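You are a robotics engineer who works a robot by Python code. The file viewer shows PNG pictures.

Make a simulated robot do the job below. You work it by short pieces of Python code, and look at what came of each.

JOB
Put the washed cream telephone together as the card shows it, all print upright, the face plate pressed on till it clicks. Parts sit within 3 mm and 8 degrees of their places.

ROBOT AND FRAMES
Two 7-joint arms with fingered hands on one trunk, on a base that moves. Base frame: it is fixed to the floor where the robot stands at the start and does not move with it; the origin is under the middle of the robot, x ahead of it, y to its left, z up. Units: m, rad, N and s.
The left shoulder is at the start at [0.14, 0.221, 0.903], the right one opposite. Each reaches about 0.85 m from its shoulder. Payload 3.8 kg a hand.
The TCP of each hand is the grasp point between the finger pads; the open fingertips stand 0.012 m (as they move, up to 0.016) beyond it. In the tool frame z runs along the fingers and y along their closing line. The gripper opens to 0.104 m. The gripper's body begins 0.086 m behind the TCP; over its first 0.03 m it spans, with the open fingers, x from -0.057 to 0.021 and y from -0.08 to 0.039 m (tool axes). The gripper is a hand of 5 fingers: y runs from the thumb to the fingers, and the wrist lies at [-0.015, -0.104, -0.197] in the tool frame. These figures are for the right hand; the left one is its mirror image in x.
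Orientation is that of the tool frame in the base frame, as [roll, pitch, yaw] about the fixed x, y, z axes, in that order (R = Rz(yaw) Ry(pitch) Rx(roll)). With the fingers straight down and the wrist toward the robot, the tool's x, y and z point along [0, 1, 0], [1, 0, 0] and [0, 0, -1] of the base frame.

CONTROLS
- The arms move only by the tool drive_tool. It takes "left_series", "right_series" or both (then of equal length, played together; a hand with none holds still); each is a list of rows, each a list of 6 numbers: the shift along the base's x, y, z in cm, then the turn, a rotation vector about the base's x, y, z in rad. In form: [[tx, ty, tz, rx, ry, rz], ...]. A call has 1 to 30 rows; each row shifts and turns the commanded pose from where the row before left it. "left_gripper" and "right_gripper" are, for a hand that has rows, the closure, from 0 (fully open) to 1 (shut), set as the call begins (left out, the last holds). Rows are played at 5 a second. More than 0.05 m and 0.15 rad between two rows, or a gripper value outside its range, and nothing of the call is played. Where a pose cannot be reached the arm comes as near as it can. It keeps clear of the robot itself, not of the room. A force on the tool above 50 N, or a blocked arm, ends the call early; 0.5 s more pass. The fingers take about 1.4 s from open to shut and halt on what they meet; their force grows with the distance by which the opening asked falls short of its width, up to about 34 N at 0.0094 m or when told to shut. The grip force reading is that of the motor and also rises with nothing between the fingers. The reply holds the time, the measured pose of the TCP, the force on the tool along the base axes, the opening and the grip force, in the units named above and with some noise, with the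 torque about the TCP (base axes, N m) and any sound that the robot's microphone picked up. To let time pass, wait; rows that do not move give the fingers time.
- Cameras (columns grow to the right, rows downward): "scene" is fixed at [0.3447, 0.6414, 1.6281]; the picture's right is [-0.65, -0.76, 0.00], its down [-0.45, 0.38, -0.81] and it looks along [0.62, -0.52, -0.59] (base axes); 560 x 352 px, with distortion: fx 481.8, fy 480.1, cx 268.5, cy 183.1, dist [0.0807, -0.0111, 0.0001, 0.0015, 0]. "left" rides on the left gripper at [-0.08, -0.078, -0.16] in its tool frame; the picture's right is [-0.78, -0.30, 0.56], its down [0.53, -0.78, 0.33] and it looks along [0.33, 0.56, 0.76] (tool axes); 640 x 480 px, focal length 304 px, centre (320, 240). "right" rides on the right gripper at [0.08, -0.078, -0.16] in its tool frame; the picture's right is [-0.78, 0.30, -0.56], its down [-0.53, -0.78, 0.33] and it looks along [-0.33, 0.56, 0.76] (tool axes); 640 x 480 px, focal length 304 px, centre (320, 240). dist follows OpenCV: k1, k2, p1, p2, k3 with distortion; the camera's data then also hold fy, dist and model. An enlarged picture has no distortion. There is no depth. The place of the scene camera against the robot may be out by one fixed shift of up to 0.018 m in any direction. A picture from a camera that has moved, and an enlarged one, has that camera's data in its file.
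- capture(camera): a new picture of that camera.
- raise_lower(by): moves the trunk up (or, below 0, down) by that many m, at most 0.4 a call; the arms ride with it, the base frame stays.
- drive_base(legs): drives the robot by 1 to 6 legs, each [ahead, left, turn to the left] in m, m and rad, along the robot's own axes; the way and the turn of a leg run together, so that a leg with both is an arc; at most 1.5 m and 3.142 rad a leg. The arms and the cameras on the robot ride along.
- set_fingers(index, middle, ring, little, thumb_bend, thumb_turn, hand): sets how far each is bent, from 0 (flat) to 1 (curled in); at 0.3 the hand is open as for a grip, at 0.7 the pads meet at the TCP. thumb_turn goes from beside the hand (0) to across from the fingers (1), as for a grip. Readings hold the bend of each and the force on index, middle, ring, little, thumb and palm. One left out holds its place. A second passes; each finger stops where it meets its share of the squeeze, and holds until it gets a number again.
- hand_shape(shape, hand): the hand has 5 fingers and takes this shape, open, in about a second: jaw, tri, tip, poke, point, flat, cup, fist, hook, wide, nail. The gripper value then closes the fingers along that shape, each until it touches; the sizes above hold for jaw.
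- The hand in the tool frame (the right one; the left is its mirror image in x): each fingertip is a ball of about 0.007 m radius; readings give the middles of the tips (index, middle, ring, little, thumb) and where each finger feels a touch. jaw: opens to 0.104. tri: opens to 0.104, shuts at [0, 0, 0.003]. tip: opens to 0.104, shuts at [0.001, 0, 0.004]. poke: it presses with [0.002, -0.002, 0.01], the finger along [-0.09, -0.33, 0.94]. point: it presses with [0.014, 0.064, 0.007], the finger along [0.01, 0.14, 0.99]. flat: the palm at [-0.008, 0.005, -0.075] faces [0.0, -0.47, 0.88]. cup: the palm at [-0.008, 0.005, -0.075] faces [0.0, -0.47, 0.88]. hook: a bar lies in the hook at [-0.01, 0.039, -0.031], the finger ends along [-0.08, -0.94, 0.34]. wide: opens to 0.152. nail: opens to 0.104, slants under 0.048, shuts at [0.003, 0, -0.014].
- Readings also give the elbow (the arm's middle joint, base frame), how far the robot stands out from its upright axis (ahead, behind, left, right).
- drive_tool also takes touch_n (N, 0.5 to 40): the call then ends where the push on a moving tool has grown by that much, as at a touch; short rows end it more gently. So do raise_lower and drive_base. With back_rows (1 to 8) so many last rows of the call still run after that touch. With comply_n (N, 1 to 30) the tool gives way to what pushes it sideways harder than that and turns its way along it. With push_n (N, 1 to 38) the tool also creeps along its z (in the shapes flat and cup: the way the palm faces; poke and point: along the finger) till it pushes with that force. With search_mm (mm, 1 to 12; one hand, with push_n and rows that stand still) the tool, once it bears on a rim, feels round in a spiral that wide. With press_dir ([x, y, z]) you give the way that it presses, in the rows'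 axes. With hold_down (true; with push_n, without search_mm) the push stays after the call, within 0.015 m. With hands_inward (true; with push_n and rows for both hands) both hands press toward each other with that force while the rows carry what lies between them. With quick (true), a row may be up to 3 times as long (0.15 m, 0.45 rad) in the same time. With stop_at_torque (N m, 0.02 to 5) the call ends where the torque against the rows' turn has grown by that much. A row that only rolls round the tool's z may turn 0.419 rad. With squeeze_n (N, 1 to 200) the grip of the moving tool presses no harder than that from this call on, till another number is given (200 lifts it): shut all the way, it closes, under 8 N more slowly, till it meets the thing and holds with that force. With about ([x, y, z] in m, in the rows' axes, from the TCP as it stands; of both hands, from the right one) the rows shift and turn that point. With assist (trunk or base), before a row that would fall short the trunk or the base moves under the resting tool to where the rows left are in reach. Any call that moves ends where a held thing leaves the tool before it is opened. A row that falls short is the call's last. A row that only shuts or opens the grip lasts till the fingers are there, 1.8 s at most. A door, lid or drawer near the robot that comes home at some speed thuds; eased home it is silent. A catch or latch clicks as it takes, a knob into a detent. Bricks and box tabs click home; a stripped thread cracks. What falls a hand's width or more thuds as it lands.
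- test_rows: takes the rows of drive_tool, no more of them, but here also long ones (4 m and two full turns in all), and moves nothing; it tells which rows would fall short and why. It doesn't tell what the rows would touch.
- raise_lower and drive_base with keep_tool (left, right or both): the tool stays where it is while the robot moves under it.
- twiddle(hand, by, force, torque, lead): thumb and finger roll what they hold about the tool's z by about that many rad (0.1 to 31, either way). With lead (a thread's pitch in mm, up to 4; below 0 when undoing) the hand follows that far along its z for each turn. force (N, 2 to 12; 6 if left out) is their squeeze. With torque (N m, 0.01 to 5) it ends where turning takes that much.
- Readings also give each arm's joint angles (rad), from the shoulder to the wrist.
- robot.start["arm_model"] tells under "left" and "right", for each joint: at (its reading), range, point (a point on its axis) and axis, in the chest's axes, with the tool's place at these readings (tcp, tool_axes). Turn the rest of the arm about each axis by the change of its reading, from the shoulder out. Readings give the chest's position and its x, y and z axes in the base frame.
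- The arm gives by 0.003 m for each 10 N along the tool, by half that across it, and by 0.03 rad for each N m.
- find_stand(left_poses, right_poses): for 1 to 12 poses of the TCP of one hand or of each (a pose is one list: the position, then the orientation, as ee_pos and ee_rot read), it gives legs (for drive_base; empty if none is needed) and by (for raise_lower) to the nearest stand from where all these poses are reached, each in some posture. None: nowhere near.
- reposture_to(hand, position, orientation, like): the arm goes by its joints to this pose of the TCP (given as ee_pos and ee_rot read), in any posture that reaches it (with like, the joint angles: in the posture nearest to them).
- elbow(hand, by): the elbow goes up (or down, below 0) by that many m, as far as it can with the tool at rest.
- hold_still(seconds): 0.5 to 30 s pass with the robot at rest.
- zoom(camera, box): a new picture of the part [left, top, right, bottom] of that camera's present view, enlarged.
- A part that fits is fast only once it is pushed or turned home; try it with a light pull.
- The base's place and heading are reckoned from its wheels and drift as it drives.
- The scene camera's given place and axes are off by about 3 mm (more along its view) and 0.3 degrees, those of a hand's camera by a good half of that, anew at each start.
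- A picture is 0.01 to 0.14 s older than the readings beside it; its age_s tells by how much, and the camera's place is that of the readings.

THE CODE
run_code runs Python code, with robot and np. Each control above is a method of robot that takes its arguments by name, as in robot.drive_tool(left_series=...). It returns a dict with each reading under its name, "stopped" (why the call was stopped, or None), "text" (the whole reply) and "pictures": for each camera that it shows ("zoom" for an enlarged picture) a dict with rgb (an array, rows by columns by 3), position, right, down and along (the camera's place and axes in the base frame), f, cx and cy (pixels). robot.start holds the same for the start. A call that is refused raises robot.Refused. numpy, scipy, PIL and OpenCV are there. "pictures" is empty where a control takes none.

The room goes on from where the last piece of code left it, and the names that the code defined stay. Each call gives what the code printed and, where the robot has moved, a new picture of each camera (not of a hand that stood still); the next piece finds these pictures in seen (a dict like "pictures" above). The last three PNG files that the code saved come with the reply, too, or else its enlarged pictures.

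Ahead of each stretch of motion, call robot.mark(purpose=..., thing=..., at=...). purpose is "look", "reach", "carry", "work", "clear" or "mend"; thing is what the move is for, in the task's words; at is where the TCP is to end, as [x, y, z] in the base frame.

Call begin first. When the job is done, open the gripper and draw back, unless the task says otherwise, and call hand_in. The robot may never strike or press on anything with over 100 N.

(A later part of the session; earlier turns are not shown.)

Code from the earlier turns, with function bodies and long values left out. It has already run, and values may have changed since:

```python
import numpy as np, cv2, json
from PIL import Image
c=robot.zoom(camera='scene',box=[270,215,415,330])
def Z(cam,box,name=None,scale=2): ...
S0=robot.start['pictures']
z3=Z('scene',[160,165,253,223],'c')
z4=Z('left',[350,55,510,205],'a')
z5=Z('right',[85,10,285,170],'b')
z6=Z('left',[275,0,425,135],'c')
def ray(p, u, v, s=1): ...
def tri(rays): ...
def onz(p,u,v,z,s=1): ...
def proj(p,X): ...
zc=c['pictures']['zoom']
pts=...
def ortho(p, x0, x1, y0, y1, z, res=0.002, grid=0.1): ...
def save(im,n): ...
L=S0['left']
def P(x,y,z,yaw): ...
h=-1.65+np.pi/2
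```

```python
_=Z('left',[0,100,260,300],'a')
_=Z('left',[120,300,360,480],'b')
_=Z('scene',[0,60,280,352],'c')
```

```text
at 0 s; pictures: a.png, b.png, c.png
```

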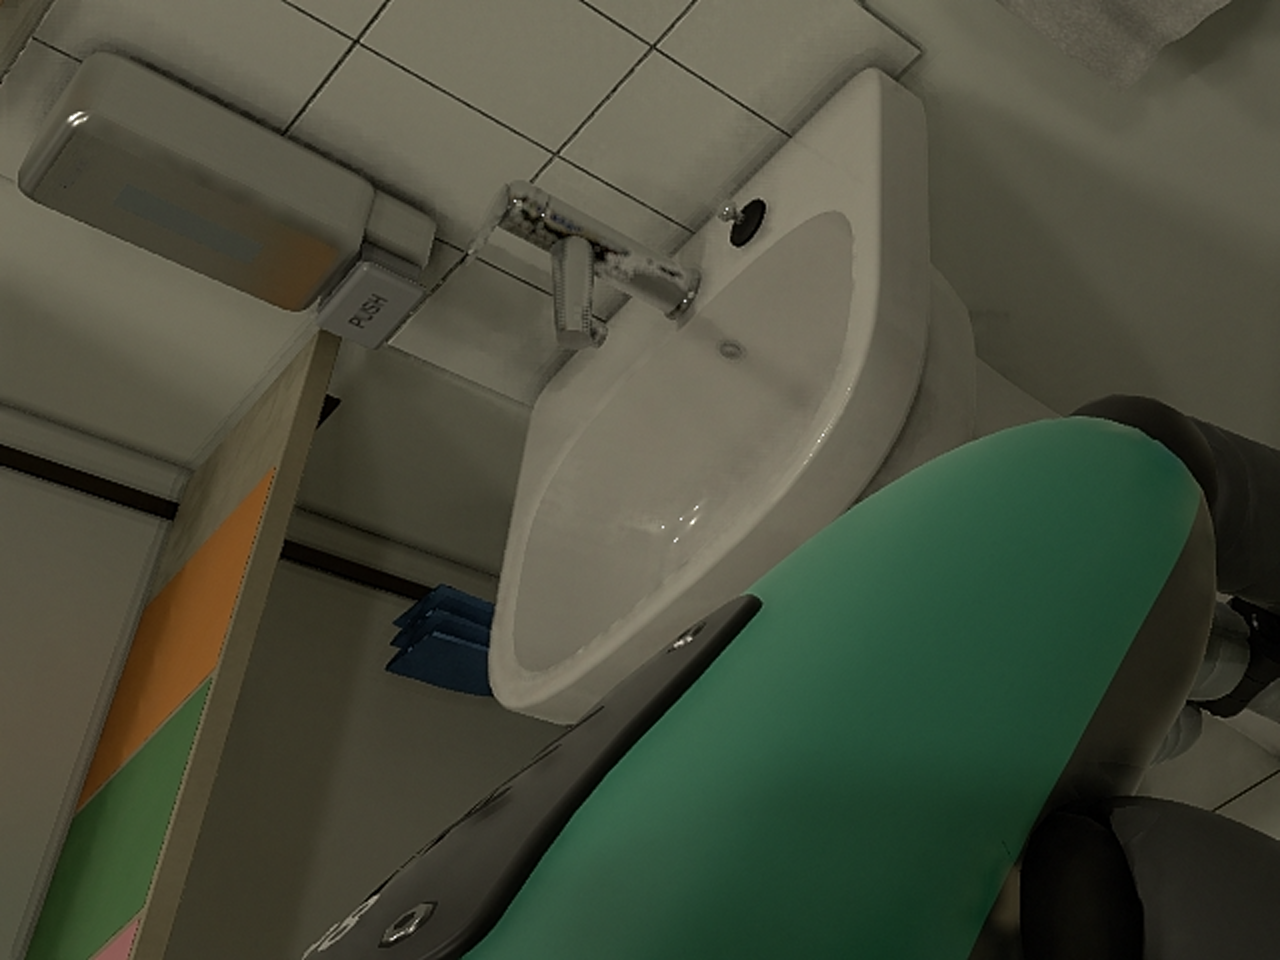

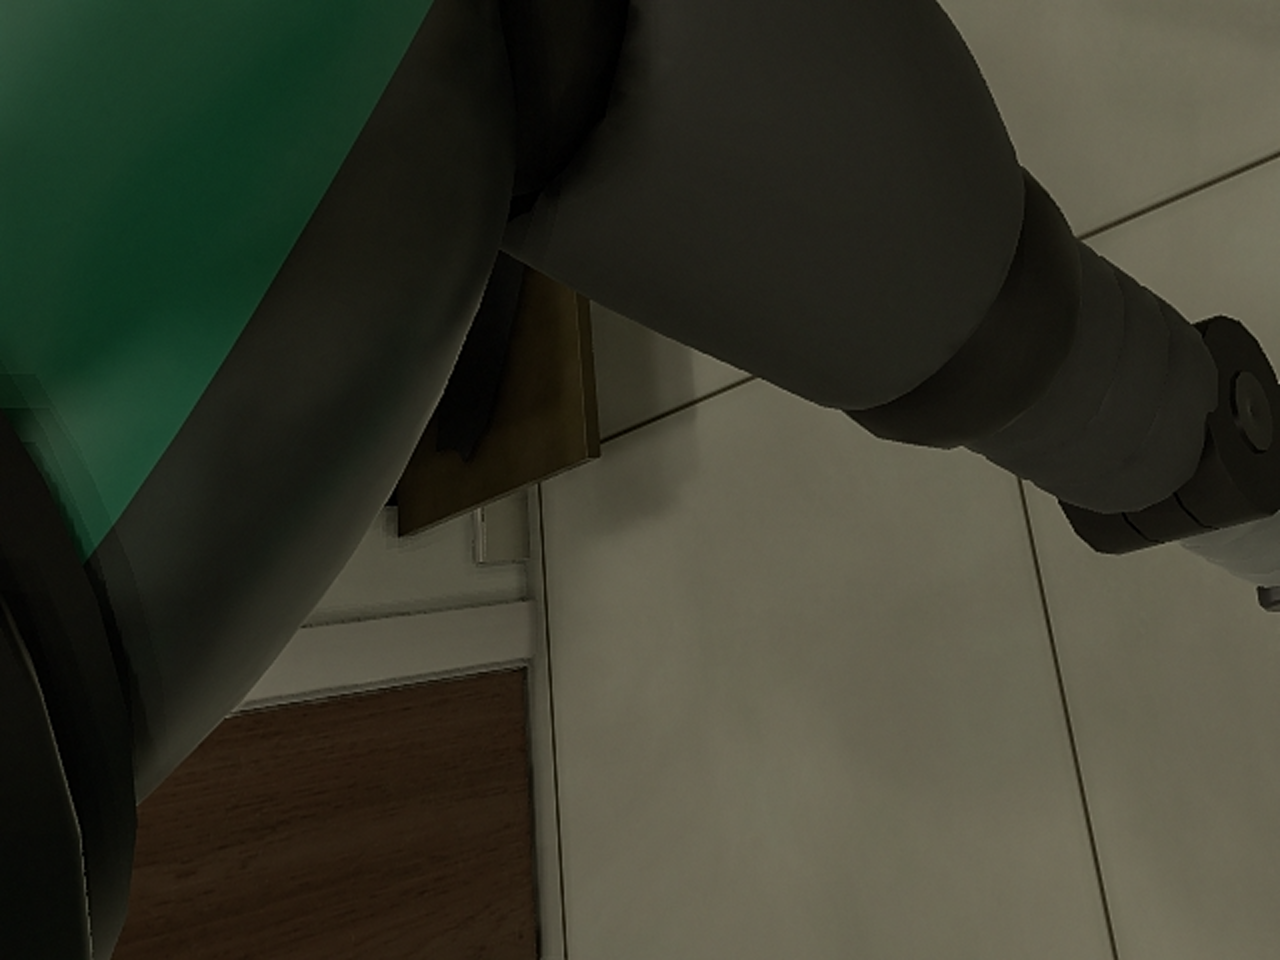

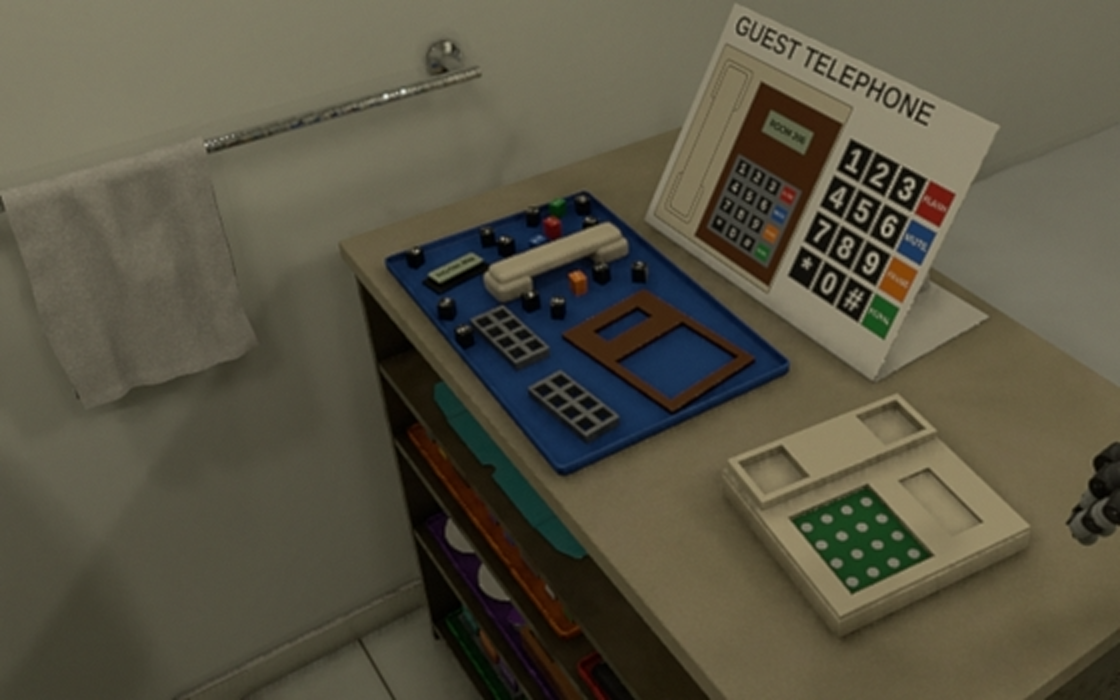

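```python
def shifted(p,dv):
    q=dict(p);q['position']=np.array(p['position'])+dv;return q
dS=np.array([-0.015,0.002,0])
zs={}
for n,box in dict(k1=[130,135,223,193],k2=[175,130,268,188],k3=[150,165,243,223],k4=[205,170,298,228],k5=[175,200,268,258],k6=[225,185,318,243],p1=[272,220,365,278],p2=[290,255,383,313],p3=[325,220,418,278],p4=[300,275,393,333]).items():
    zs[n]=Z('scene',box)
def mosaic(ps,x0,x1,y0,y1,z,res,grid=0.05):
    acc=None
    for p in ps:
        q=dict(p);q['rgb']=np.maximum(p['rgb'],1)
        im=ortho(q,x0,x1,y0,y1,z,res,0)
        q['rgb']=np.zeros_like(p['rgb']);q['rgb'][3:-3,3:-3]=255
        m=ortho(q,x0,x1,y0,y1,z,res,0)[...,0]>250
        if acc is None: acc=np.zeros_like(im)
        acc[m]=im[m]
    im=acc
    if grid:
        for x in np.arange(np.ceil(x0/grid)*grid,x1,grid):
            r=int(round((x1-x)/res));cv2.line(im,(0,r),(12,r),(255,255,0),1);cv2.putText(im,'%.2f'%x,(2,r-2),0,0.4,(255,255,255))
        for y in np.arange(np.ceil(y0/grid)*grid,y1,grid):
            cc=int(round((y1-y)/res));cv2.line(im,(cc,0),(cc,12),(255,255,0),1);cv2.putText(im,'%.2f'%y,(cc+2,12),0,0.4,(255,255,255))
    return im
def bright(im,g=0.65): return (255*(im/255.)**g).astype(np.uint8)
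# key heights from scene + left views
print('5 top',tri([ray(shifted(z3,dS),989,66,2),ray(z6,727,101,2)]))
print('2 top',tri([ray(shifted(z3,dS),582,244,2),ray(z6,477,330,2)]))
print('8 top',tri([ray(shifted(z3,dS),109,382,2),ray(z6,245,510,2)]))
print('grid top',tri([ray(shifted(z3,dS),371,553,2),ray(z6,346,588,2)]),'bot',tri([ray(shifted(z3,dS),378,596,2),ray(z6,362,611,2)]))
print('plate top',tri([ray(shifted(z3,dS),600,411,2),ray(z6,482,451,2)]))
save(bright(mosaic([shifted(zs[k],dS) for k in ('k6','k5','k4','k3','k2','k1')],1.2,1.52,-0.15,0.2,0.838,0.0003)),'a')
save(bright(mosaic([shifted(zs[k],dS) for k in ('k6','k5','k4','k3','k2','k1')],1.0,1.34,-0.12,0.24,0.826,0.0003)),'b')
```

```text
5 top (array([ 1.2582, -0.0465,  0.8339]), [np.float64(2.0), np.float64(2.0)])
2 top (array([1.2646, 0.068 , 0.8322]), [np.float64(1.3), np.float64(1.3)])
8 top (array([1.2898, 0.1792, 0.8318]), [np.float64(1.8), np.float64(1.8)])
grid top (array([1.2123, 0.1609, 0.8215]), [np.float64(1.2), np.float64(1.2)]) bot (array([1.2104, 0.1615, 0.8109]), [np.float64(1.2), np.float64(1.2)])
plate top (array([1.2257, 0.0912, 0.8174]), [np.float64(1.6), np.float64(1.6)])
at 0 s; pictures: a.png, b.png
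```

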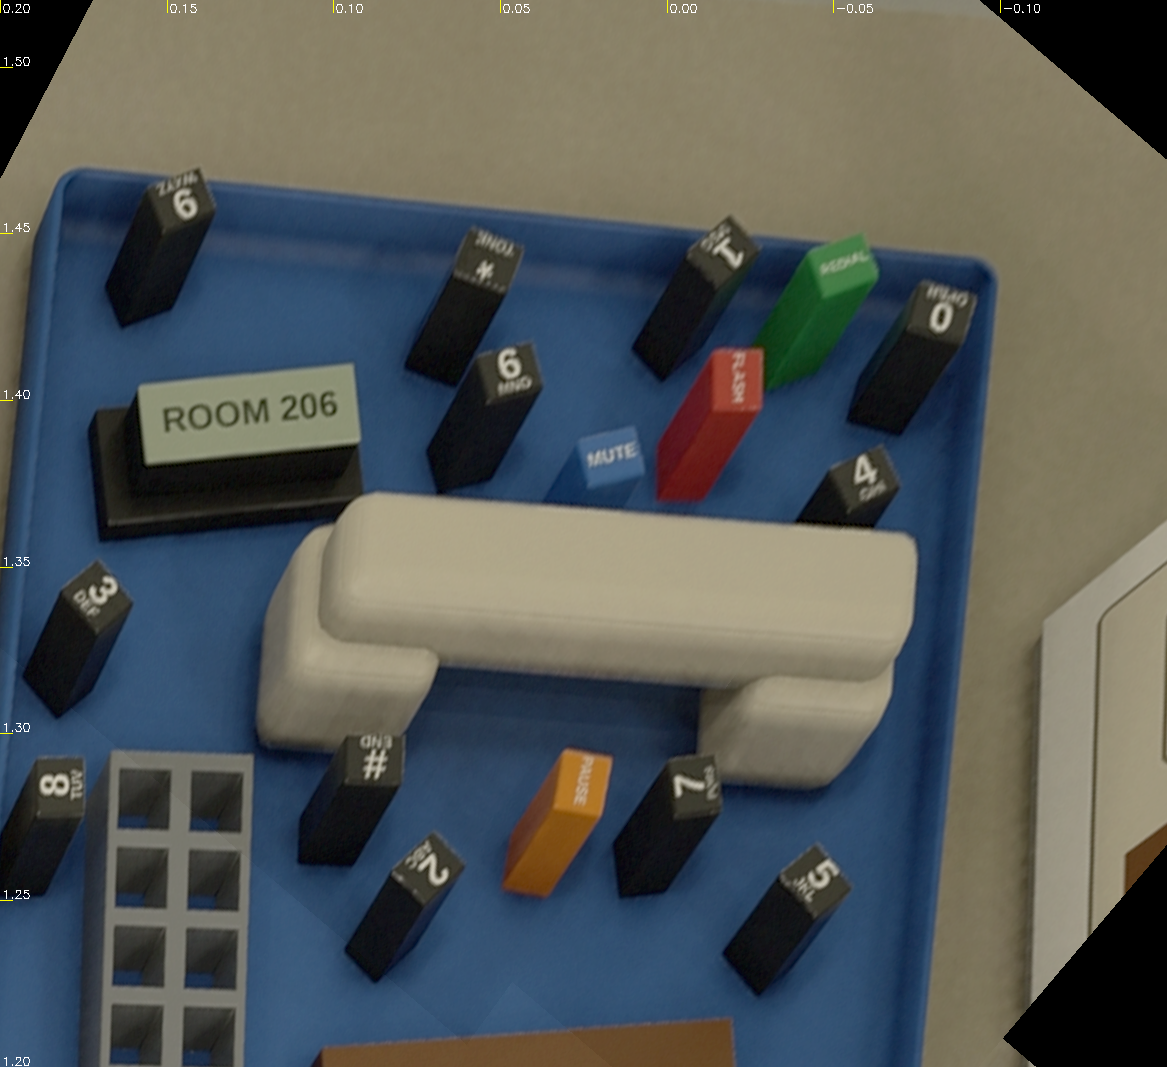

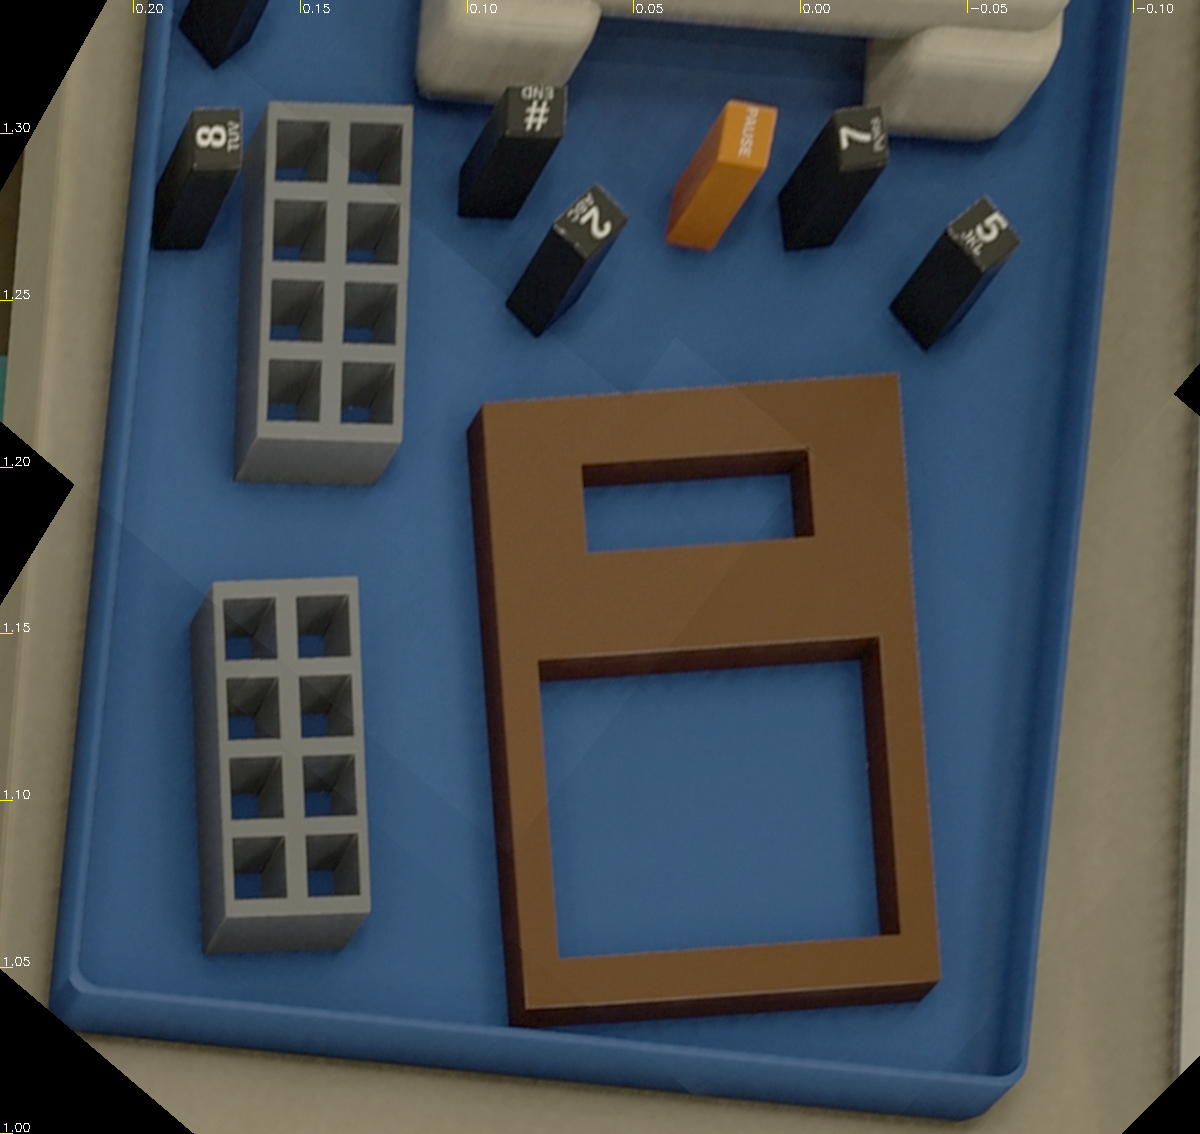

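```python
from scipy.spatial.transform import Rotation as Rot
from scipy.optimize import least_squares
AM=robot.start['arm_model']
def rod(a,t):
    K=np.array([[0,-a[2],a[1]],[a[2],0,-a[0]],[-a[1],a[0],0]]);return np.eye(3)+np.sin(t)*K+(1-np.cos(t))*K@K
class Arm:
    def __init__(s,h):
        m=AM[h];s.at=np.array(m['at']);s.rg=np.array(m['range']);s.pt=np.array(m['point']);s.ax=np.array(m['axis']);s.ax/=np.linalg.norm(s.ax,axis=1)[:,None]
        s.tcp=np.array(m['tcp']);s.R0=Rot.from_matrix(np.array(m['tool_axes']).T).as_matrix()
    def fk(s,q):
        R=np.eye(3);t=np.zeros(3);P=[];A=[]
        for i in range(7):
            P.append(R@s.pt[i]+t);A.append(R@s.ax[i])
            Ri=rod(s.ax[i],q[i]-s.at[i]);ti=s.pt[i]-Ri@s.pt[i]
            t=R@ti+t;R=R@Ri
        return R@s.tcp+t,R@s.R0,np.array(P),np.array(A)
    def ik(s,p,R,q0,it=60,m=0.03,center=0.0):
        q=np.array(q0,float);lo=s.rg[:,0]+m;hi=s.rg[:,1]-m;q=np.clip(q,lo,hi)
        for k in range(it):
            x,Rc,P,A=s.fk(q)
            e=np.r_[p-x,0.3*Rot.from_matrix(R@Rc.T).as_rotvec()]
            if np.linalg.norm(e)<2e-4 and (center==0 or k>8): break
            J=np.vstack([np.cross(A,x-P).T,0.3*A.T])
            act=np.ones(7)
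            for _ in range(3):
                Ja=J*act
                Jp=Ja.T@np.linalg.inv(Ja@Ja.T+1e-4*np.eye(6))
                dq=Jp@e
                if center:
                    u=(q-(lo+hi)/2)/((hi-lo)/2);dq+=(np.eye(7)-Jp@Ja)@(-center*u**5*act)
                bad=((q<=lo+1e-9)&(dq<0))|((q>=hi-1e-9)&(dq>0))
                if not (bad&(act>0)).any():break
                act[bad]=0
            n=np.abs(dq).max()
            if n>0.3:dq*=0.3/n
            q=np.clip(q+dq,lo,hi)
        return q,np.linalg.norm(e)
ARM={h:Arm(h) for h in ('left','right')}
st=robot.start
Cp=np.array(st['chest position']);CR=np.array(st['chest axes']).T
x,R,P_,A_=ARM['left'].fk(st['left_joint angles'])
print(Cp+CR@x,(CR@R),Cp+P_@CR.T)
print(np.linalg.norm(P_[3]-P_[1]),np.linalg.norm(P_[5]-P_[3]),R.T@(P_[5]-x),R.T@(P_[6]-x),R.T@A_[6])
def Rdown(psi): # psi: heading of the tool's y (thumb -> fingers)
    return Rot.from_euler('xyz',[np.pi,0,psi+np.pi/2]).as_matrix()
def yawrange(arm,Cp,CR,p,seed,psi0=0):
    # robot-frame chest; continuous yaw range from psi0
    pl=CR.T@(p-Cp)
    q,e=arm.ik(pl,CR.T@Rdown(psi0),seed,150,center=0.2)
    if e>1e-3:return None
    out=[]
    for sg in (-1,1):
        qq=q.copy();ps=psi0
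        while abs(ps-psi0)<4:
            q2,e=arm.ik(pl,CR.T@Rdown(ps+sg*0.1745),qq,40,center=0.2)
            if e>1e-3 or np.abs(q2-qq).max()>1.0:break
            qq=q2;ps+=sg*0.1745
        out.append(int(round(np.degrees(ps))))
    return out
import time
t0=time.time()
seed=np.array([1.2,0.8,-1.0,1.3,1.3,-1.2,0.8])
for zc_,xc,pitch in ((1.05,0.1,0.35),(1.2,0.07,0.2),(1.35,0.0,0.0)):
    Cp_=np.array([xc,0,zc_]);CR_=Rot.from_euler('y',pitch).as_matrix()
    print('chest z',zc_)
    for fx in (0.4,0.5,0.6,0.7):
        print(fx,[ (ly,yawrange(ARM['left'],Cp_,CR_,np.array([fx,ly,0.85]),seed,np.arctan2(ly-0.22,fx-xc))) for ly in (0.55,0.4,0.22,0.0,-0.15)])
print(time.time()-t0)
```

```text
[0.4757 0.1702 1.1388] [[-0.0012  1.      0.    ]
 [ 1.      0.0012 -0.0011]
 [-0.0011  0.     -1.    ]] [[0.14   0.1514 0.9044]
 [0.14   0.2204 0.9044]
 [0.1827 0.2779 0.955 ]
 [0.2877 0.3907 1.0924]
 [0.324  0.3389 1.1813]
 [0.3713 0.1853 1.3359]
 [0.4044 0.1853 1.292 ]]
0.2935276656076885 0.3293228356679566 [ 0.015  -0.1044 -0.1971] [ 0.015  -0.0713 -0.1533] [ 0.     -0.6019 -0.7986]
chest z 1.05
0.4 [(0.55, [-112, 198]), (0.4, None), (0.22, None), (0.0, None), (-0.15, [-221, 59])]
0.5 [(0.55, [-130, 169]), (0.4, [-186, 134]), (0.22, [-220, 110]), (0.0, [-239, 121]), (-0.15, [-183, 57])]
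0.6 [(0.55, [-67, 153]), (0.4, [-150, 160]), (0.22, [-200, 140]), (0.0, [-174, 126]), (-0.15, [-126, 43])]
0.7 [(0.55, [-31, 99]), (0.4, [-73, 127]), (0.22, [-110, 120]), (0.0, [-100, 80]), (-0.15, [-82, 18])]
chest z 1.2
0.4 [(0.55, [-185, 165]), (0.4, [-201, 129]), (0.22, None), (0.0, [-264, 66]), (-0.15, [-198, 52])]
0.5 [(0.55, [-102, 197]), (0.4, [-187, 143]), (0.22, [-220, 100]), (0.0, [-237, 93]), (-0.15, [-151, 49])]
0.6 [(0.55, [-48, 132]), (0.4, [-101, 159]), (0.22, [-190, 130]), (0.0, [-133, 107]), (-0.15, [-105, 35])]
0.7 [(0.55, [-2, 78]), (0.4, [-54, 96]), (0.22, [-80, 100]), (0.0, [-79, 51]), (-0.15, [-50, -10])]
chest z 1.35
0.4 [(0.55, [-60, 159]), (0.4, [-16, 164]), (0.22, [-220, 140]), (0.0, [-219, 101]), (-0.15, [-133, 37])]
0.5 [(0.55, [-27, 113]), (0.4, [-80, 140]), (0.22, [-130, 140]), (0.0, [-114, 76]), (-0.15, [-86, 13])]
0.6 [(0.55, None), (0.4, [-33, 87]), (0.22, [-60, 80]), (0.0, [-60, 30]), (-0.15, None)]
0.7 [(0.55, None), (0.4, None), (0.22, None), (0.0, None), (-0.15, None)]
3.938150644302368
at 0 s; pictures: none, as the robot has not moved
```

```python
def PP(x,y,z,psi): return [x,y,z,np.pi,0,psi+np.pi/2]
for poses in ([PP(1.0,-0.2,0.87,-1.65),PP(1.4,-0.1,0.85,-1.2)],[PP(1.0,-0.3,0.87,-1.65),PP(1.4,-0.1,0.85,-1.2)],[PP(0.78,0.07,0.87,-1.77),PP(1.43,-0.08,0.84,-0.9),PP(1.46,0.14,0.84,-0.9),PP(0.78,0.07,0.87,-3.3)],[PP(0.78,0.07,0.87,-1.77),PP(1.43,-0.08,0.84,0.3),PP(1.46,0.14,0.84,-0.9),PP(0.78,0.07,0.87,-3.3)],[PP(0.78,0.07,0.87,-1.77),PP(1.43,-0.08,0.84,-1.5),PP(1.46,0.14,0.84,-0.9)]):
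    r=robot.find_stand(left_poses=poses); print(r['text'])
```

```text
legs: [[0.9, 0.6, 0.0], [0.0, 0.0, -1.571]]
by: 0.0
legs: None
by: None
legs: [[0.9, 0.6, 0.0], [0.0, 0.0, -1.571]]
by: 0.0
legs: None
by: None
legs: [[0.9, 0.6, 0.0], [0.0, 0.0, -1.571]]
by: 0.0
at 0 s; pictures: scene
```

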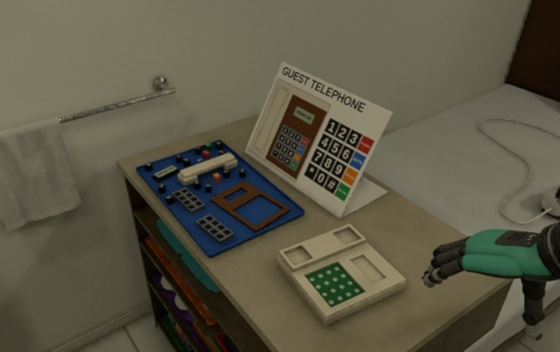

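```python
def twist(a,b):
    d=np.array(b[:2])-np.array(a[:2]);c,s=np.cos(a[2]),np.sin(a[2]);d=np.array([c*d[0]+s*d[1],-s*d[0]+c*d[1]]);w=b[2]-a[2]
    if abs(w)<1e-6:return [float(d[0]),float(d[1]),0.0]
    V=np.array([[np.sin(w),-(1-np.cos(w))],[1-np.cos(w),np.sin(w)]])/w
    v=np.linalg.solve(V,d);return [float(v[0]),float(v[1]),float(w)]
W=[st['robot x, y, heading'],(0.19,0.47,-0.38),(0.64,0.75,-1.5)]
legs=[twist(W[i],W[i+1]) for i in range(2)];print(legs)
robot.mark(purpose='reach',thing='parts on the tray',at=[1.05,0.11,1.136])
r=robot.drive_base(legs=legs);print(r['text'])
```

```text
[[0.09936717614623493, 0.5013953132327937, -0.378], [0.041419510240346666, 0.557212150438912, -1.12]]
time: 6.0
left_ee_pos: [0.8675, 0.3088, 1.137]
left_ee_rot: [-3.141, 0.0, 0.104]
left_wrist_force: [0.2, 0.4, -0.9]
left_ft_torque: [0.03, -0.02, 0.02]
left_gripper_width: 0.1038
left_grip_force: 0.0
left_shape: jaw
left_bend: [0.3, 0.3, 0.3, 0.3, 0.3, 0.97]
left_finger forces: [0.1, 0.1, 0.1, 0.0, 0.0, 0.0]
left_fingertips: [[-0.0065, 0.0581, 0.0033], [0.0113, 0.0593, 0.0037], [0.0278, 0.0601, -0.0001], [0.0434, 0.0572, -0.0188], [-0.0005, -0.0588, 0.0015]]
left_joint angles: [2.922, 0.714, -1.281, 1.518, 1.733, -2.011, 0.866]
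left_elbow: [1.0684, 0.5224, 1.0871]
right_ee_pos: [0.5204, 0.287, 1.0951]
right_ee_rot: [3.141, 0.0, 0.103]
right_wrist_force: [-0.4, -1.2, 0.0]
right_ft_torque: [0.01, 0.0, -0.01]
right_gripper_width: 0.1036
right_grip_force: 0.2
right_shape: jaw
right_bend: [0.3, 0.3, 0.3, 0.3, 0.3, 0.97]
right_finger forces: [0.1, 0.0, 0.0, 0.1, 0.0, 0.0]
right_fingertips: [[0.0063, 0.0572, 0.0027], [-0.0115, 0.0586, 0.0043], [-0.0278, 0.0589, -0.0006], [-0.0432, 0.0571, -0.0186], [-0.0005, -0.0584, 0.0018]]
right_joint angles: [2.812, 0.829, -1.194, 1.73, -1.408, 2.011, -2.189]
right_elbow: [0.2658, 0.4333, 1.0604]
trunk travel left (down, up): [-0.025, 0.431]
robot x, y, heading: [0.6516, 0.7663, -1.463]
stands out: [0.552, 0.343, 0.465, 0.494]
chest position: [0.6605, 0.662, 0.9206]
chest axes: [[0.091, -0.8815, -0.4634], [0.9948, 0.1022, 0.0008], [0.0466, -0.461, 0.8862]]
cut short: leg 2
at 6 s; pictures: scene, right, left
```

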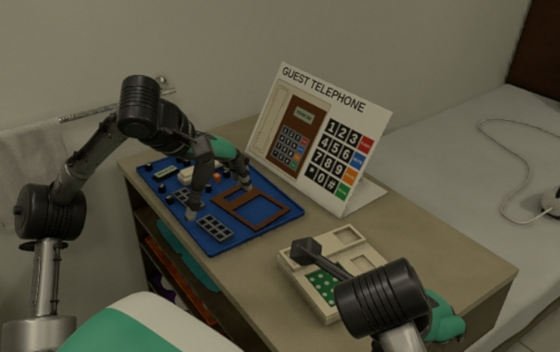

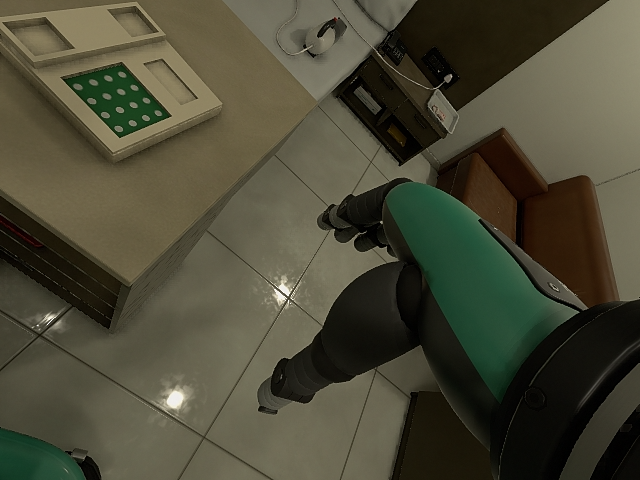

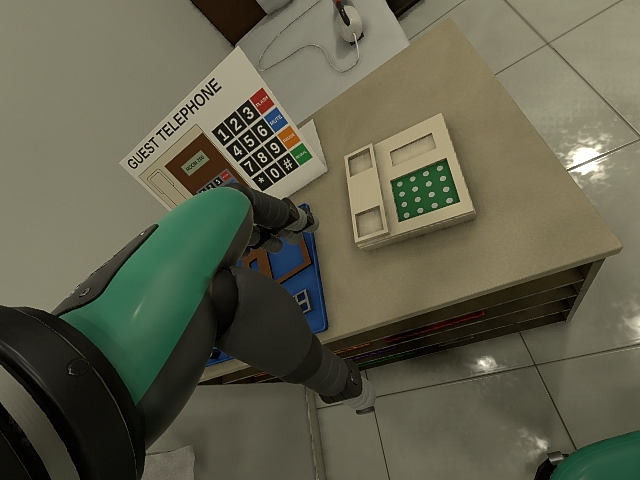

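```python
print(r['stopped'],[k for k in r.keys()][-8:])
zl1=Z('left',[335,105,490,255],'a');zr1=Z('right',[0,0,225,170],'b')
KP=np.array([[0.839,0.1049,0.8439],[0.8214,0.0195,0.844],[0.7249,0.0394,0.8438],[0.7422,0.125,0.8437]])
print(proj(zl1,KP)*2,proj(zr1,KP)*2)
```

```text
None ['right_elbow', 'trunk travel left (down, up)', 'robot x, y, heading', 'stands out', 'chest position', 'chest axes', 'cut short', 'pictures']
[[ 614.4159  671.4082]
 [ 560.1467  403.9808]
 [ 928.7081  253.9706]
 [1020.0217  536.9843]] [[ 473.908   483.3985]
 [ 802.5629  398.9609]
 [1066.2482  695.1817]
 [ 784.4506  816.8276]]
at 6 s; pictures: a.png, b.png
```

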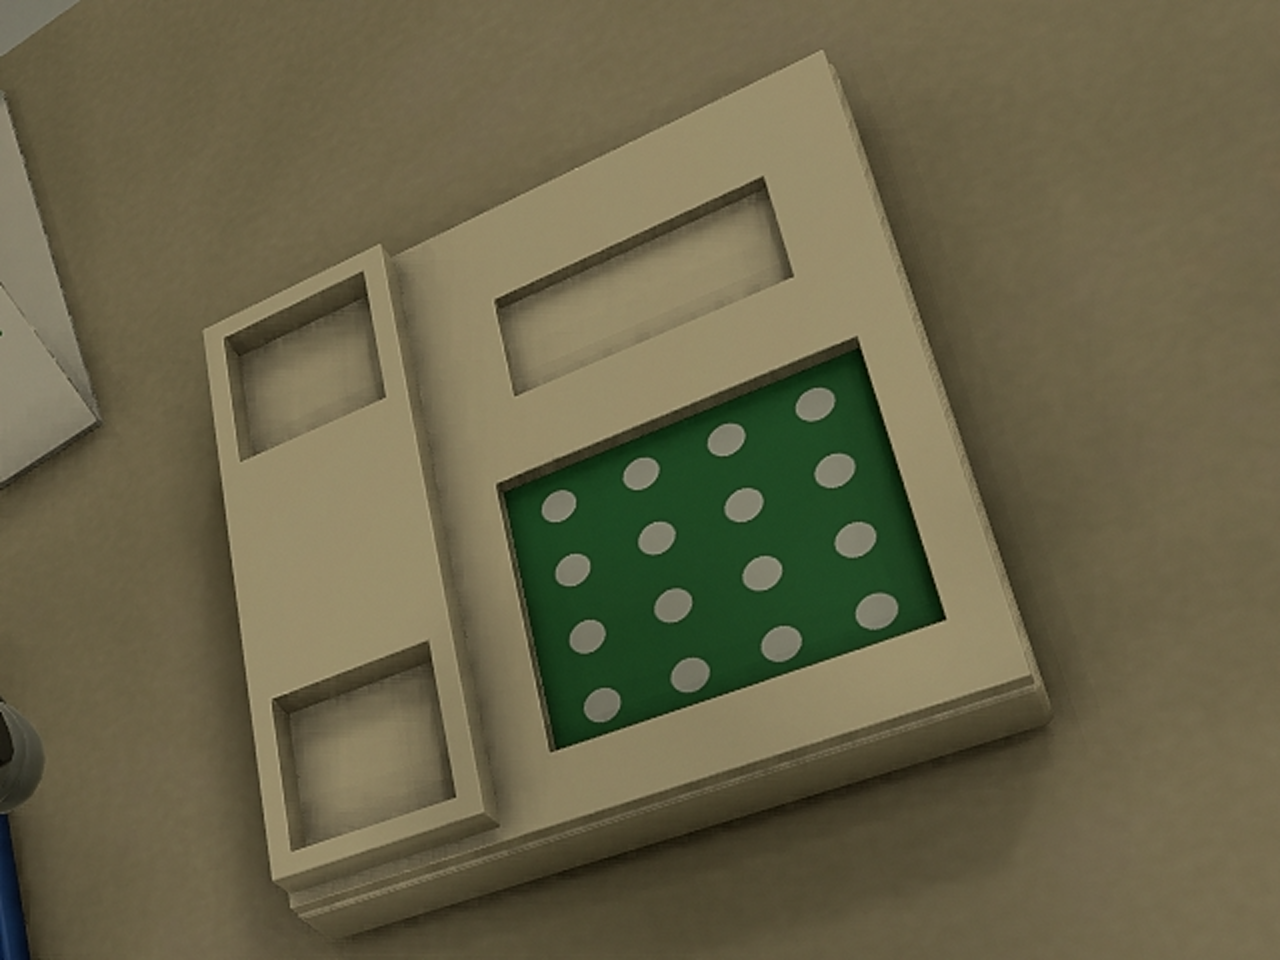

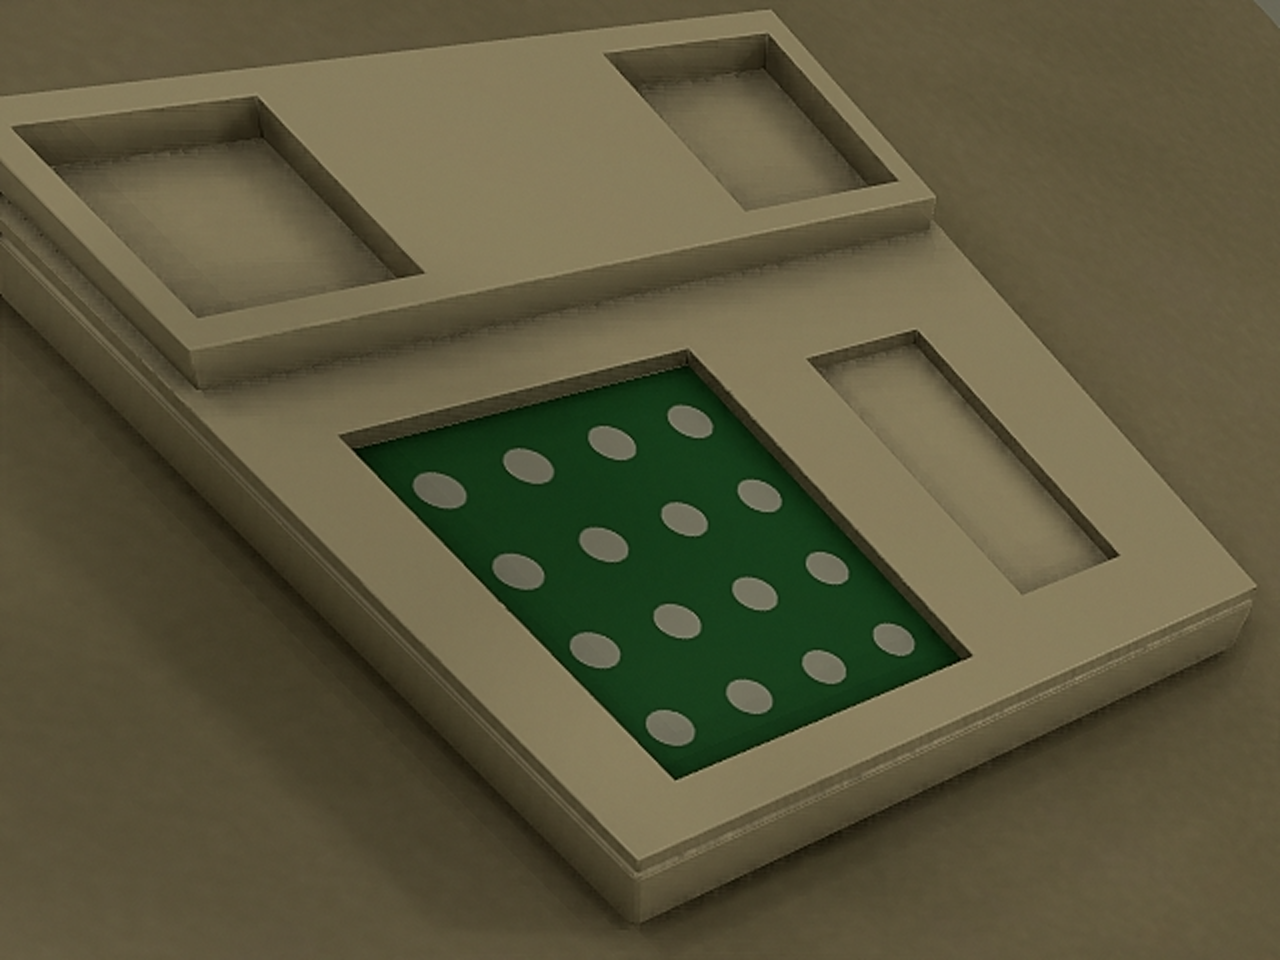

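```python
Lp=[(553,751),(497,483),(858,337),(946,619)];Rp=[(339,434),(689,349),(973,656),(675,779)]
KP1=np.array([tri([ray(zl1,*l,2),ray(zr1,*r_,2)])[0] for l,r_ in zip(Lp,Rp)]);print(KP1,KP1-KP)
def se2fit(A,B):
    a=A[:,:2]-A[:,:2].mean(0);b=B[:,:2]-B[:,:2].mean(0)
    th=np.arctan2((a[:,0]*b[:,1]-a[:,1]*b[:,0]).sum(),(a*b).sum());R=np.array([[np.cos(th),-np.sin(th)],[np.sin(th),np.cos(th)]])
    return th,R,B[:,:2].mean(0)-R@A[:,:2].mean(0)
th,R2,t2=se2fit(KP,KP1);print(th,t2)
print('true robot',R2.T@(np.array(r['robot x, y, heading'][:2])-t2),r['robot x, y, heading'][2]-th)
```

```text
[[0.8621 0.1159 0.8418]
 [0.8465 0.0291 0.8408]
 [0.7484 0.0467 0.8391]
 [0.7648 0.1327 0.8391]] [[ 0.0231  0.011  -0.0021]
 [ 0.0251  0.0096 -0.0032]
 [ 0.0235  0.0073 -0.0047]
 [ 0.0226  0.0077 -0.0046]]
0.02506453551666023 [ 0.0256 -0.0107]
true robot [0.6452 0.761 ] -1.4880645355166604
at 6 s; pictures: none, as the robot has not moved
```

```python
robot.mark(purpose='reach',thing='parts on the tray',at=list(map(float,r['left_ee_pos'])))
r=robot.raise_lower(by=0.19,keep_tool='both');print(r['text'])
```

```text
time: 9.5
left_ee_pos: [0.8695, 0.3097, 1.135]
left_ee_rot: [-3.14, 0.0, 0.104]
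left_wrist_force: [-0.2, 0.3, -0.4]
left_ft_torque: [0.0, -0.01, 0.03]
left_gripper_width: 0.1038
left_grip_force: 0.0
left_shape: jaw
left_bend: [0.3, 0.3, 0.3, 0.3, 0.3, 0.97]
left_finger forces: [0.0, 0.0, 0.1, 0.1, 0.0, 0.0]
left_fingertips: [[-0.0065, 0.0581, 0.0033], [0.0113, 0.0593, 0.0037], [0.0278, 0.0601, -0.0001], [0.0434, 0.0572, -0.0188], [-0.0005, -0.0588, 0.0015]]
left_joint angles: [2.314, 1.005, -1.606, 2.039, 1.508, -1.511, 1.037]
left_elbow: [1.1232, 0.6106, 1.2376]
right_ee_pos: [0.5217, 0.2844, 1.0951]
right_ee_rot: [-3.14, 0.001, 0.103]
right_wrist_force: [0.4, -0.4, 0.6]
right_ft_torque: [-0.02, 0.02, 0.02]
right_gripper_width: 0.1039
right_grip_force: 0.1
right_shape: jaw
right_bend: [0.3, 0.3, 0.3, 0.3, 0.3, 0.97]
right_finger forces: [0.0, 0.0, 0.0, 0.0, 0.0, 0.1]
right_fingertips: [[0.0063, 0.0572, 0.0027], [-0.0115, 0.0586, 0.0043], [-0.0278, 0.0589, -0.0006], [-0.0432, 0.0571, -0.0186], [-0.0005, -0.0584, 0.0018]]
right_joint angles: [2.192, 1.098, -1.562, 2.166, -1.723, 1.492, -2.066]
right_elbow: [0.2079, 0.5228, 1.2078]
trunk travel left (down, up): [-0.215, 0.241]
robot x, y, heading: [0.6514, 0.7663, -1.463]
stands out: [0.553, 0.343, 0.518, 0.532]
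chest position: [0.6537, 0.7498, 1.1408]
chest axes: [[0.1018, -0.9828, -0.154], [0.9947, 0.1031, 0.0], [0.0158, -0.1532, 0.9881]]
at 9 s; pictures: scene
```

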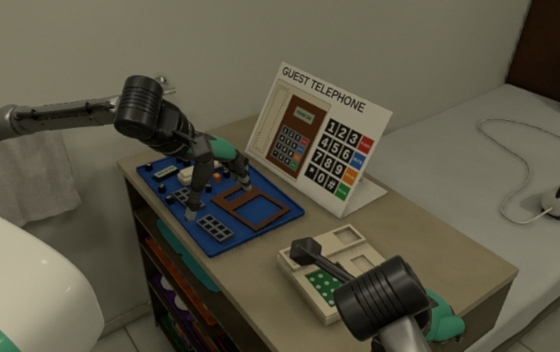

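```python
def chest_model(by):
    f=by/0.19
    x=0.1065+(0.0167-0.1065)*f+0.02*f*(1-f)*0; z=0.9227+(1.1408-0.9227)*f+0.02*f*(1-f); p=0.4819+(0.1546-0.4819)*f
    return np.array([x,0,z]),Rot.from_euler('y',p).as_matrix()
def o2w(u,v): return (1.52-v*0.0003,0.2-u*0.0003)
KEYS={'9':(181,197,-162),'*':(488,259,158),'1':(724,250,-135),'REDIAL':(842,266,18),'0':(942,311,165),'6':(508,372,10),'MUTE':(610,458,10),'FLASH':(737,379,-90),'4':(866,476,25),'3':(97,597,-45),'8':(59,788,90),'#':(374,759,180),'2':(428,868,-130),'PAUSE':(584,782,-100),'7':(694,785,98),'5':(815,881,-50)}
KEYS={k:(*o2w(u,v),a) for k,(u,v,a) in KEYS.items()}
UP=-101.5
def wchest(xr,yr,hd,by):
    c,Rc=chest_model(by);Rz=Rot.from_euler('z',hd).as_matrix();return np.array([xr,yr,0])+Rz@c,Rz@Rc
def yr_abs(Cp,CR,p):
    sh=Cp+CR@ARM['left'].pt[1];a=np.arctan2(p[1]-sh[1],p[0]-sh[0])
    for sd in ([1.8,0.6,-1.0,1.0,1.3,-1.2,0.8],seed,[2.0,1.0,-1.5,1.5,1.5,-1.5,1.0]):
        o=yawrange(ARM['left'],Cp,CR,np.array(p),np.array(sd),a)
        if o: return o
t0=time.time()
for by in (0.0,0.06,0.12,0.19):
  for xr,hd in ((0.85,-1.645),(0.92,-1.645),(0.99,-1.645),(0.95,-1.85)):
    yr=0.236-0.075*(xr-0.92)+0.365+(0.03 if hd<-1.7 else 0)
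    Cp_,CR_=wchest(xr,yr,hd,by)
    print(by,xr,hd,'ph3',yr_abs(Cp_,CR_,[0.745,0.045,0.87]),'ph*',yr_abs(Cp_,CR_,[0.82,0.095,0.87]),{k:yr_abs(Cp_,CR_,[*KEYS[k][:2],0.835]) for k in ('0','*','9','8','5')})
print(time.time()-t0)
```

```text
0.0 0.85 -1.645 ph3 [-248, -8] ph* [-284, 16] {'0': [-105, 15], '*': [-156, 14], '9': [-147, 103], '8': [-260, 80], '5': [-188, 42]}
0.0 0.92 -1.645 ph3 [-234, -44] ph* [-272, -2] {'0': [-141, 29], '*': [-181, -11], '9': [-222, 108], '8': None, '5': [-206, 34]}
0.0 0.99 -1.645 ph3 [-209, -79] ph* [-258, -28] {'0': [-166, 34], '*': [-198, -18], '9': [-248, 92], '8': None, '5': [-223, 37]}
0.0 0.95 -1.85 ph3 [-244, -24] ph* [-272, 8] {'0': [-139, 41], '*': [-190, 90], '9': [-220, 110], '8': None, '5': [-204, 15]}
0.06 0.85 -1.645 ph3 [-246, -6] ph* [-312, 27] {'0': [-107, 3], '*': [-148, 72], '9': [-170, 110], '8': [-213, 77], '5': [-180, 50]}
0.06 0.92 -1.645 ph3 [-232, -42] ph* [-280, 20] {'0': [-132, 28], '*': [-183, 57], '9': [-185, 105], '8': None, '5': [-206, 53]}
0.06 0.99 -1.645 ph3 [-207, -77] ph* [-256, -26] {'0': [-158, 42], '*': [-220, 60], '9': [-201, 89], '8': None, '5': [-224, 56]}
0.06 0.95 -1.85 ph3 [-233, -23] ph* [-291, 19] {'0': [-141, 29], '*': [-182, 98], '9': [-243, 107], '8': None, '5': [-216, 54]}
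0.12 0.85 -1.645 ph3 [-235, -5] ph* [-311, 29] {'0': [-98, -8], '*': [-140, 60], '9': [-172, 98], '8': [-275, 74], '5': [-171, 39]}
0.12 0.92 -1.645 ph3 [-221, -41] ph* [-278, 12] {'0': [-123, 7], '*': [-185, 85], '9': [-247, 83], '8': None, '5': [-187, 53]}
0.12 0.99 -1.645 ph3 [-196, -76] ph* [-244, -34] {'0': [-149, 21], '*': [-251, 69], '9': [-263, 17], '8': None, '5': [-214, 55]}
0.12 0.95 -1.85 ph3 [-222, -32] ph* [-289, 21] {'0': [-133, 17], '*': [-195, 85], '9': [-206, 104], '8': None, '5': [-197, 63]}
0.19 0.85 -1.645 ph3 [-213, -23] ph* [-309, 31] {'0': [-70, -40], '*': [-122, 38], '9': [-155, 75], '8': [-278, 52], '5': [-152, 18]}
0.19 0.92 -1.645 ph3 [-199, -59] ph* [-246, 4] {'0': [-105, -15], '*': [-157, 63], '9': [-230, 90], '8': [-287, 33], '5': [-168, 22]}
0.19 0.99 -1.645 ph3 [-184, -94] ph* [-232, -42] {'0': [-130, 0], '*': [-193, 87], '9': [-256, 64], '8': [-307, 13], '5': [-185, 25]}
0.19 0.95 -1.85 ph3 [-201, -41] ph* [-258, 12] {'0': [-115, -5], '*': [-167, 73], '9': [-240, 80], '8': [-298, 32], '5': [-179, 31]}
9.228201627731323
at 9 s; pictures: none, as the robot has not moved
```

```python
tgt=np.r_[R2@np.array([0.90,0.61])+t2,-1.70+th]
leg=twist(r['robot x, y, heading'],tgt);print(tgt,leg)
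robot.mark(purpose='reach',thing='parts on the tray',at=[1.02,0.12,1.135])
r=robot.drive_base(legs=[leg]);print(r['text'])
```

```text
[ 0.9101  0.6217 -1.6749] [0.1453542083722866, 0.2588925012298267, -0.21193546448333955]
time: 11.9
left_ee_pos: [1.0299, 0.1235, 1.1357]
left_ee_rot: [-3.14, 0.003, -0.108]
left_wrist_force: [0.5, 0.2, -0.1]
left_ft_torque: [-0.01, 0.01, -0.03]
left_gripper_width: 0.1038
left_grip_force: 0.2
left_shape: jaw
left_bend: [0.3, 0.3, 0.3, 0.3, 0.3, 0.97]
left_finger forces: [0.0, 0.0, 0.0, 0.0, 0.1, 0.1]
left_fingertips: [[-0.0065, 0.0581, 0.0033], [0.0113, 0.0593, 0.0037], [0.0278, 0.0601, -0.0001], [0.0434, 0.0572, -0.0188], [-0.0005, -0.0588, 0.0015]]
left_joint angles: [2.316, 1.005, -1.606, 2.039, 1.508, -1.511, 1.037]
left_elbow: [1.3402, 0.3633, 1.2373]
right_ee_pos: [0.6842, 0.1756, 1.0955]
right_ee_rot: [-3.139, 0.003, -0.11]
right_wrist_force: [0.1, 1.1, -0.2]
right_ft_torque: [-0.02, 0.02, 0.0]
right_gripper_width: 0.1039
right_grip_force: 0.0
right_shape: jaw
right_bend: [0.3, 0.3, 0.3, 0.3, 0.3, 0.97]
right_finger forces: [0.1, 0.1, 0.0, 0.1, 0.0, 0.0]
right_fingertips: [[0.0063, 0.0572, 0.0027], [-0.0115, 0.0586, 0.0043], [-0.0278, 0.0589, -0.0006], [-0.0432, 0.0571, -0.0186], [-0.0005, -0.0584, 0.0018]]
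right_joint angles: [2.192, 1.098, -1.562, 2.166, -1.721, 1.492, -2.068]
right_elbow: [0.4273, 0.4757, 1.2074]
trunk travel left (down, up): [-0.215, 0.242]
robot x, y, heading: [0.9116, 0.6175, -1.678]
stands out: [0.553, 0.391, 0.519, 0.531]
chest position: [0.9107, 0.6028, 1.1421]
chest axes: [[-0.1088, -0.982, -0.1542], [0.9939, -0.11, -0.0011], [-0.0159, -0.1534, 0.988]]
at 12 s; pictures: scene, right, left
```

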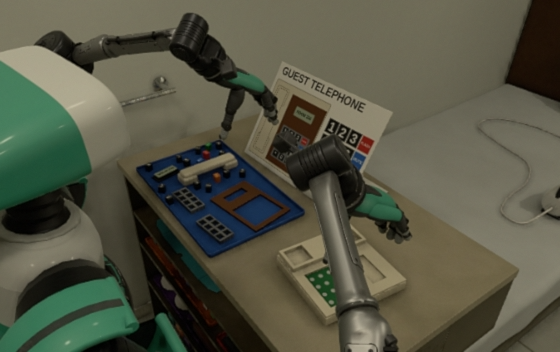

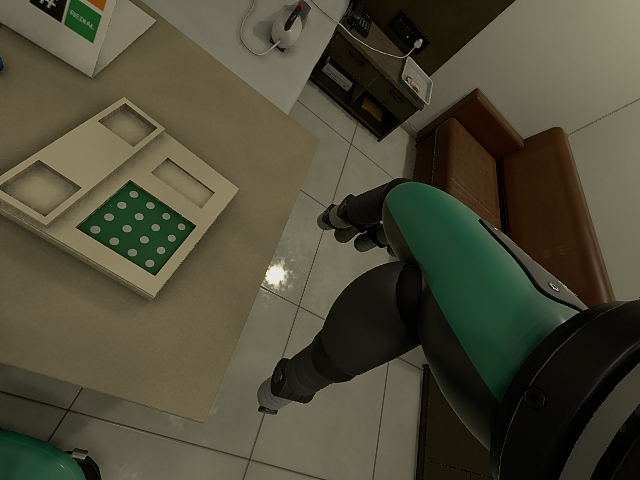

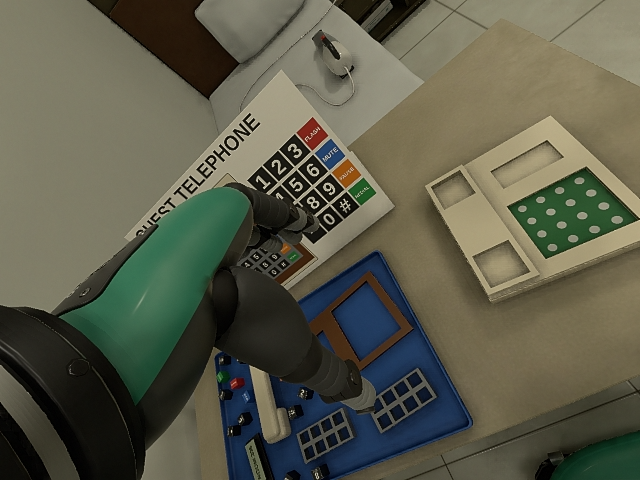

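```python
zl2=Z('left',[420,110,640,310]);zr2=Z('right',[0,90,260,300])
zl2k=Z('left',[500,160,640,265]);zr2k=Z('right',[70,175,205,280],'a')
zl2g=Z('left',[345,355,451,435],'b');zl2h=Z('left',[270,385,376,465],'c')
for i in range(4):
    q=robot.capture(camera='left');p=q['pictures']['left'];print(p['position'],p['along'],q.get('left_ee_pos'),q.get('left_ee_rot'))
print(q.keys(),repr(p['position'][0]),repr(r['left_ee_pos']))
```

```text
[0.9603 0.2087 1.2971] [ 0.2676 -0.5878 -0.7635] None None
[0.9603 0.2087 1.2971] [ 0.2676 -0.5878 -0.7635] None None
[0.9603 0.2087 1.2971] [ 0.2676 -0.5878 -0.7635] None None
[0.9603 0.2087 1.2971] [ 0.2676 -0.5878 -0.7635] None None
dict_keys(['stopped', 'text', 'taken', 'pictures']) np.float64(0.9603) [1.0299, 0.1235, 1.1357]
at 12 s; pictures: a.png, b.png, c.png
```

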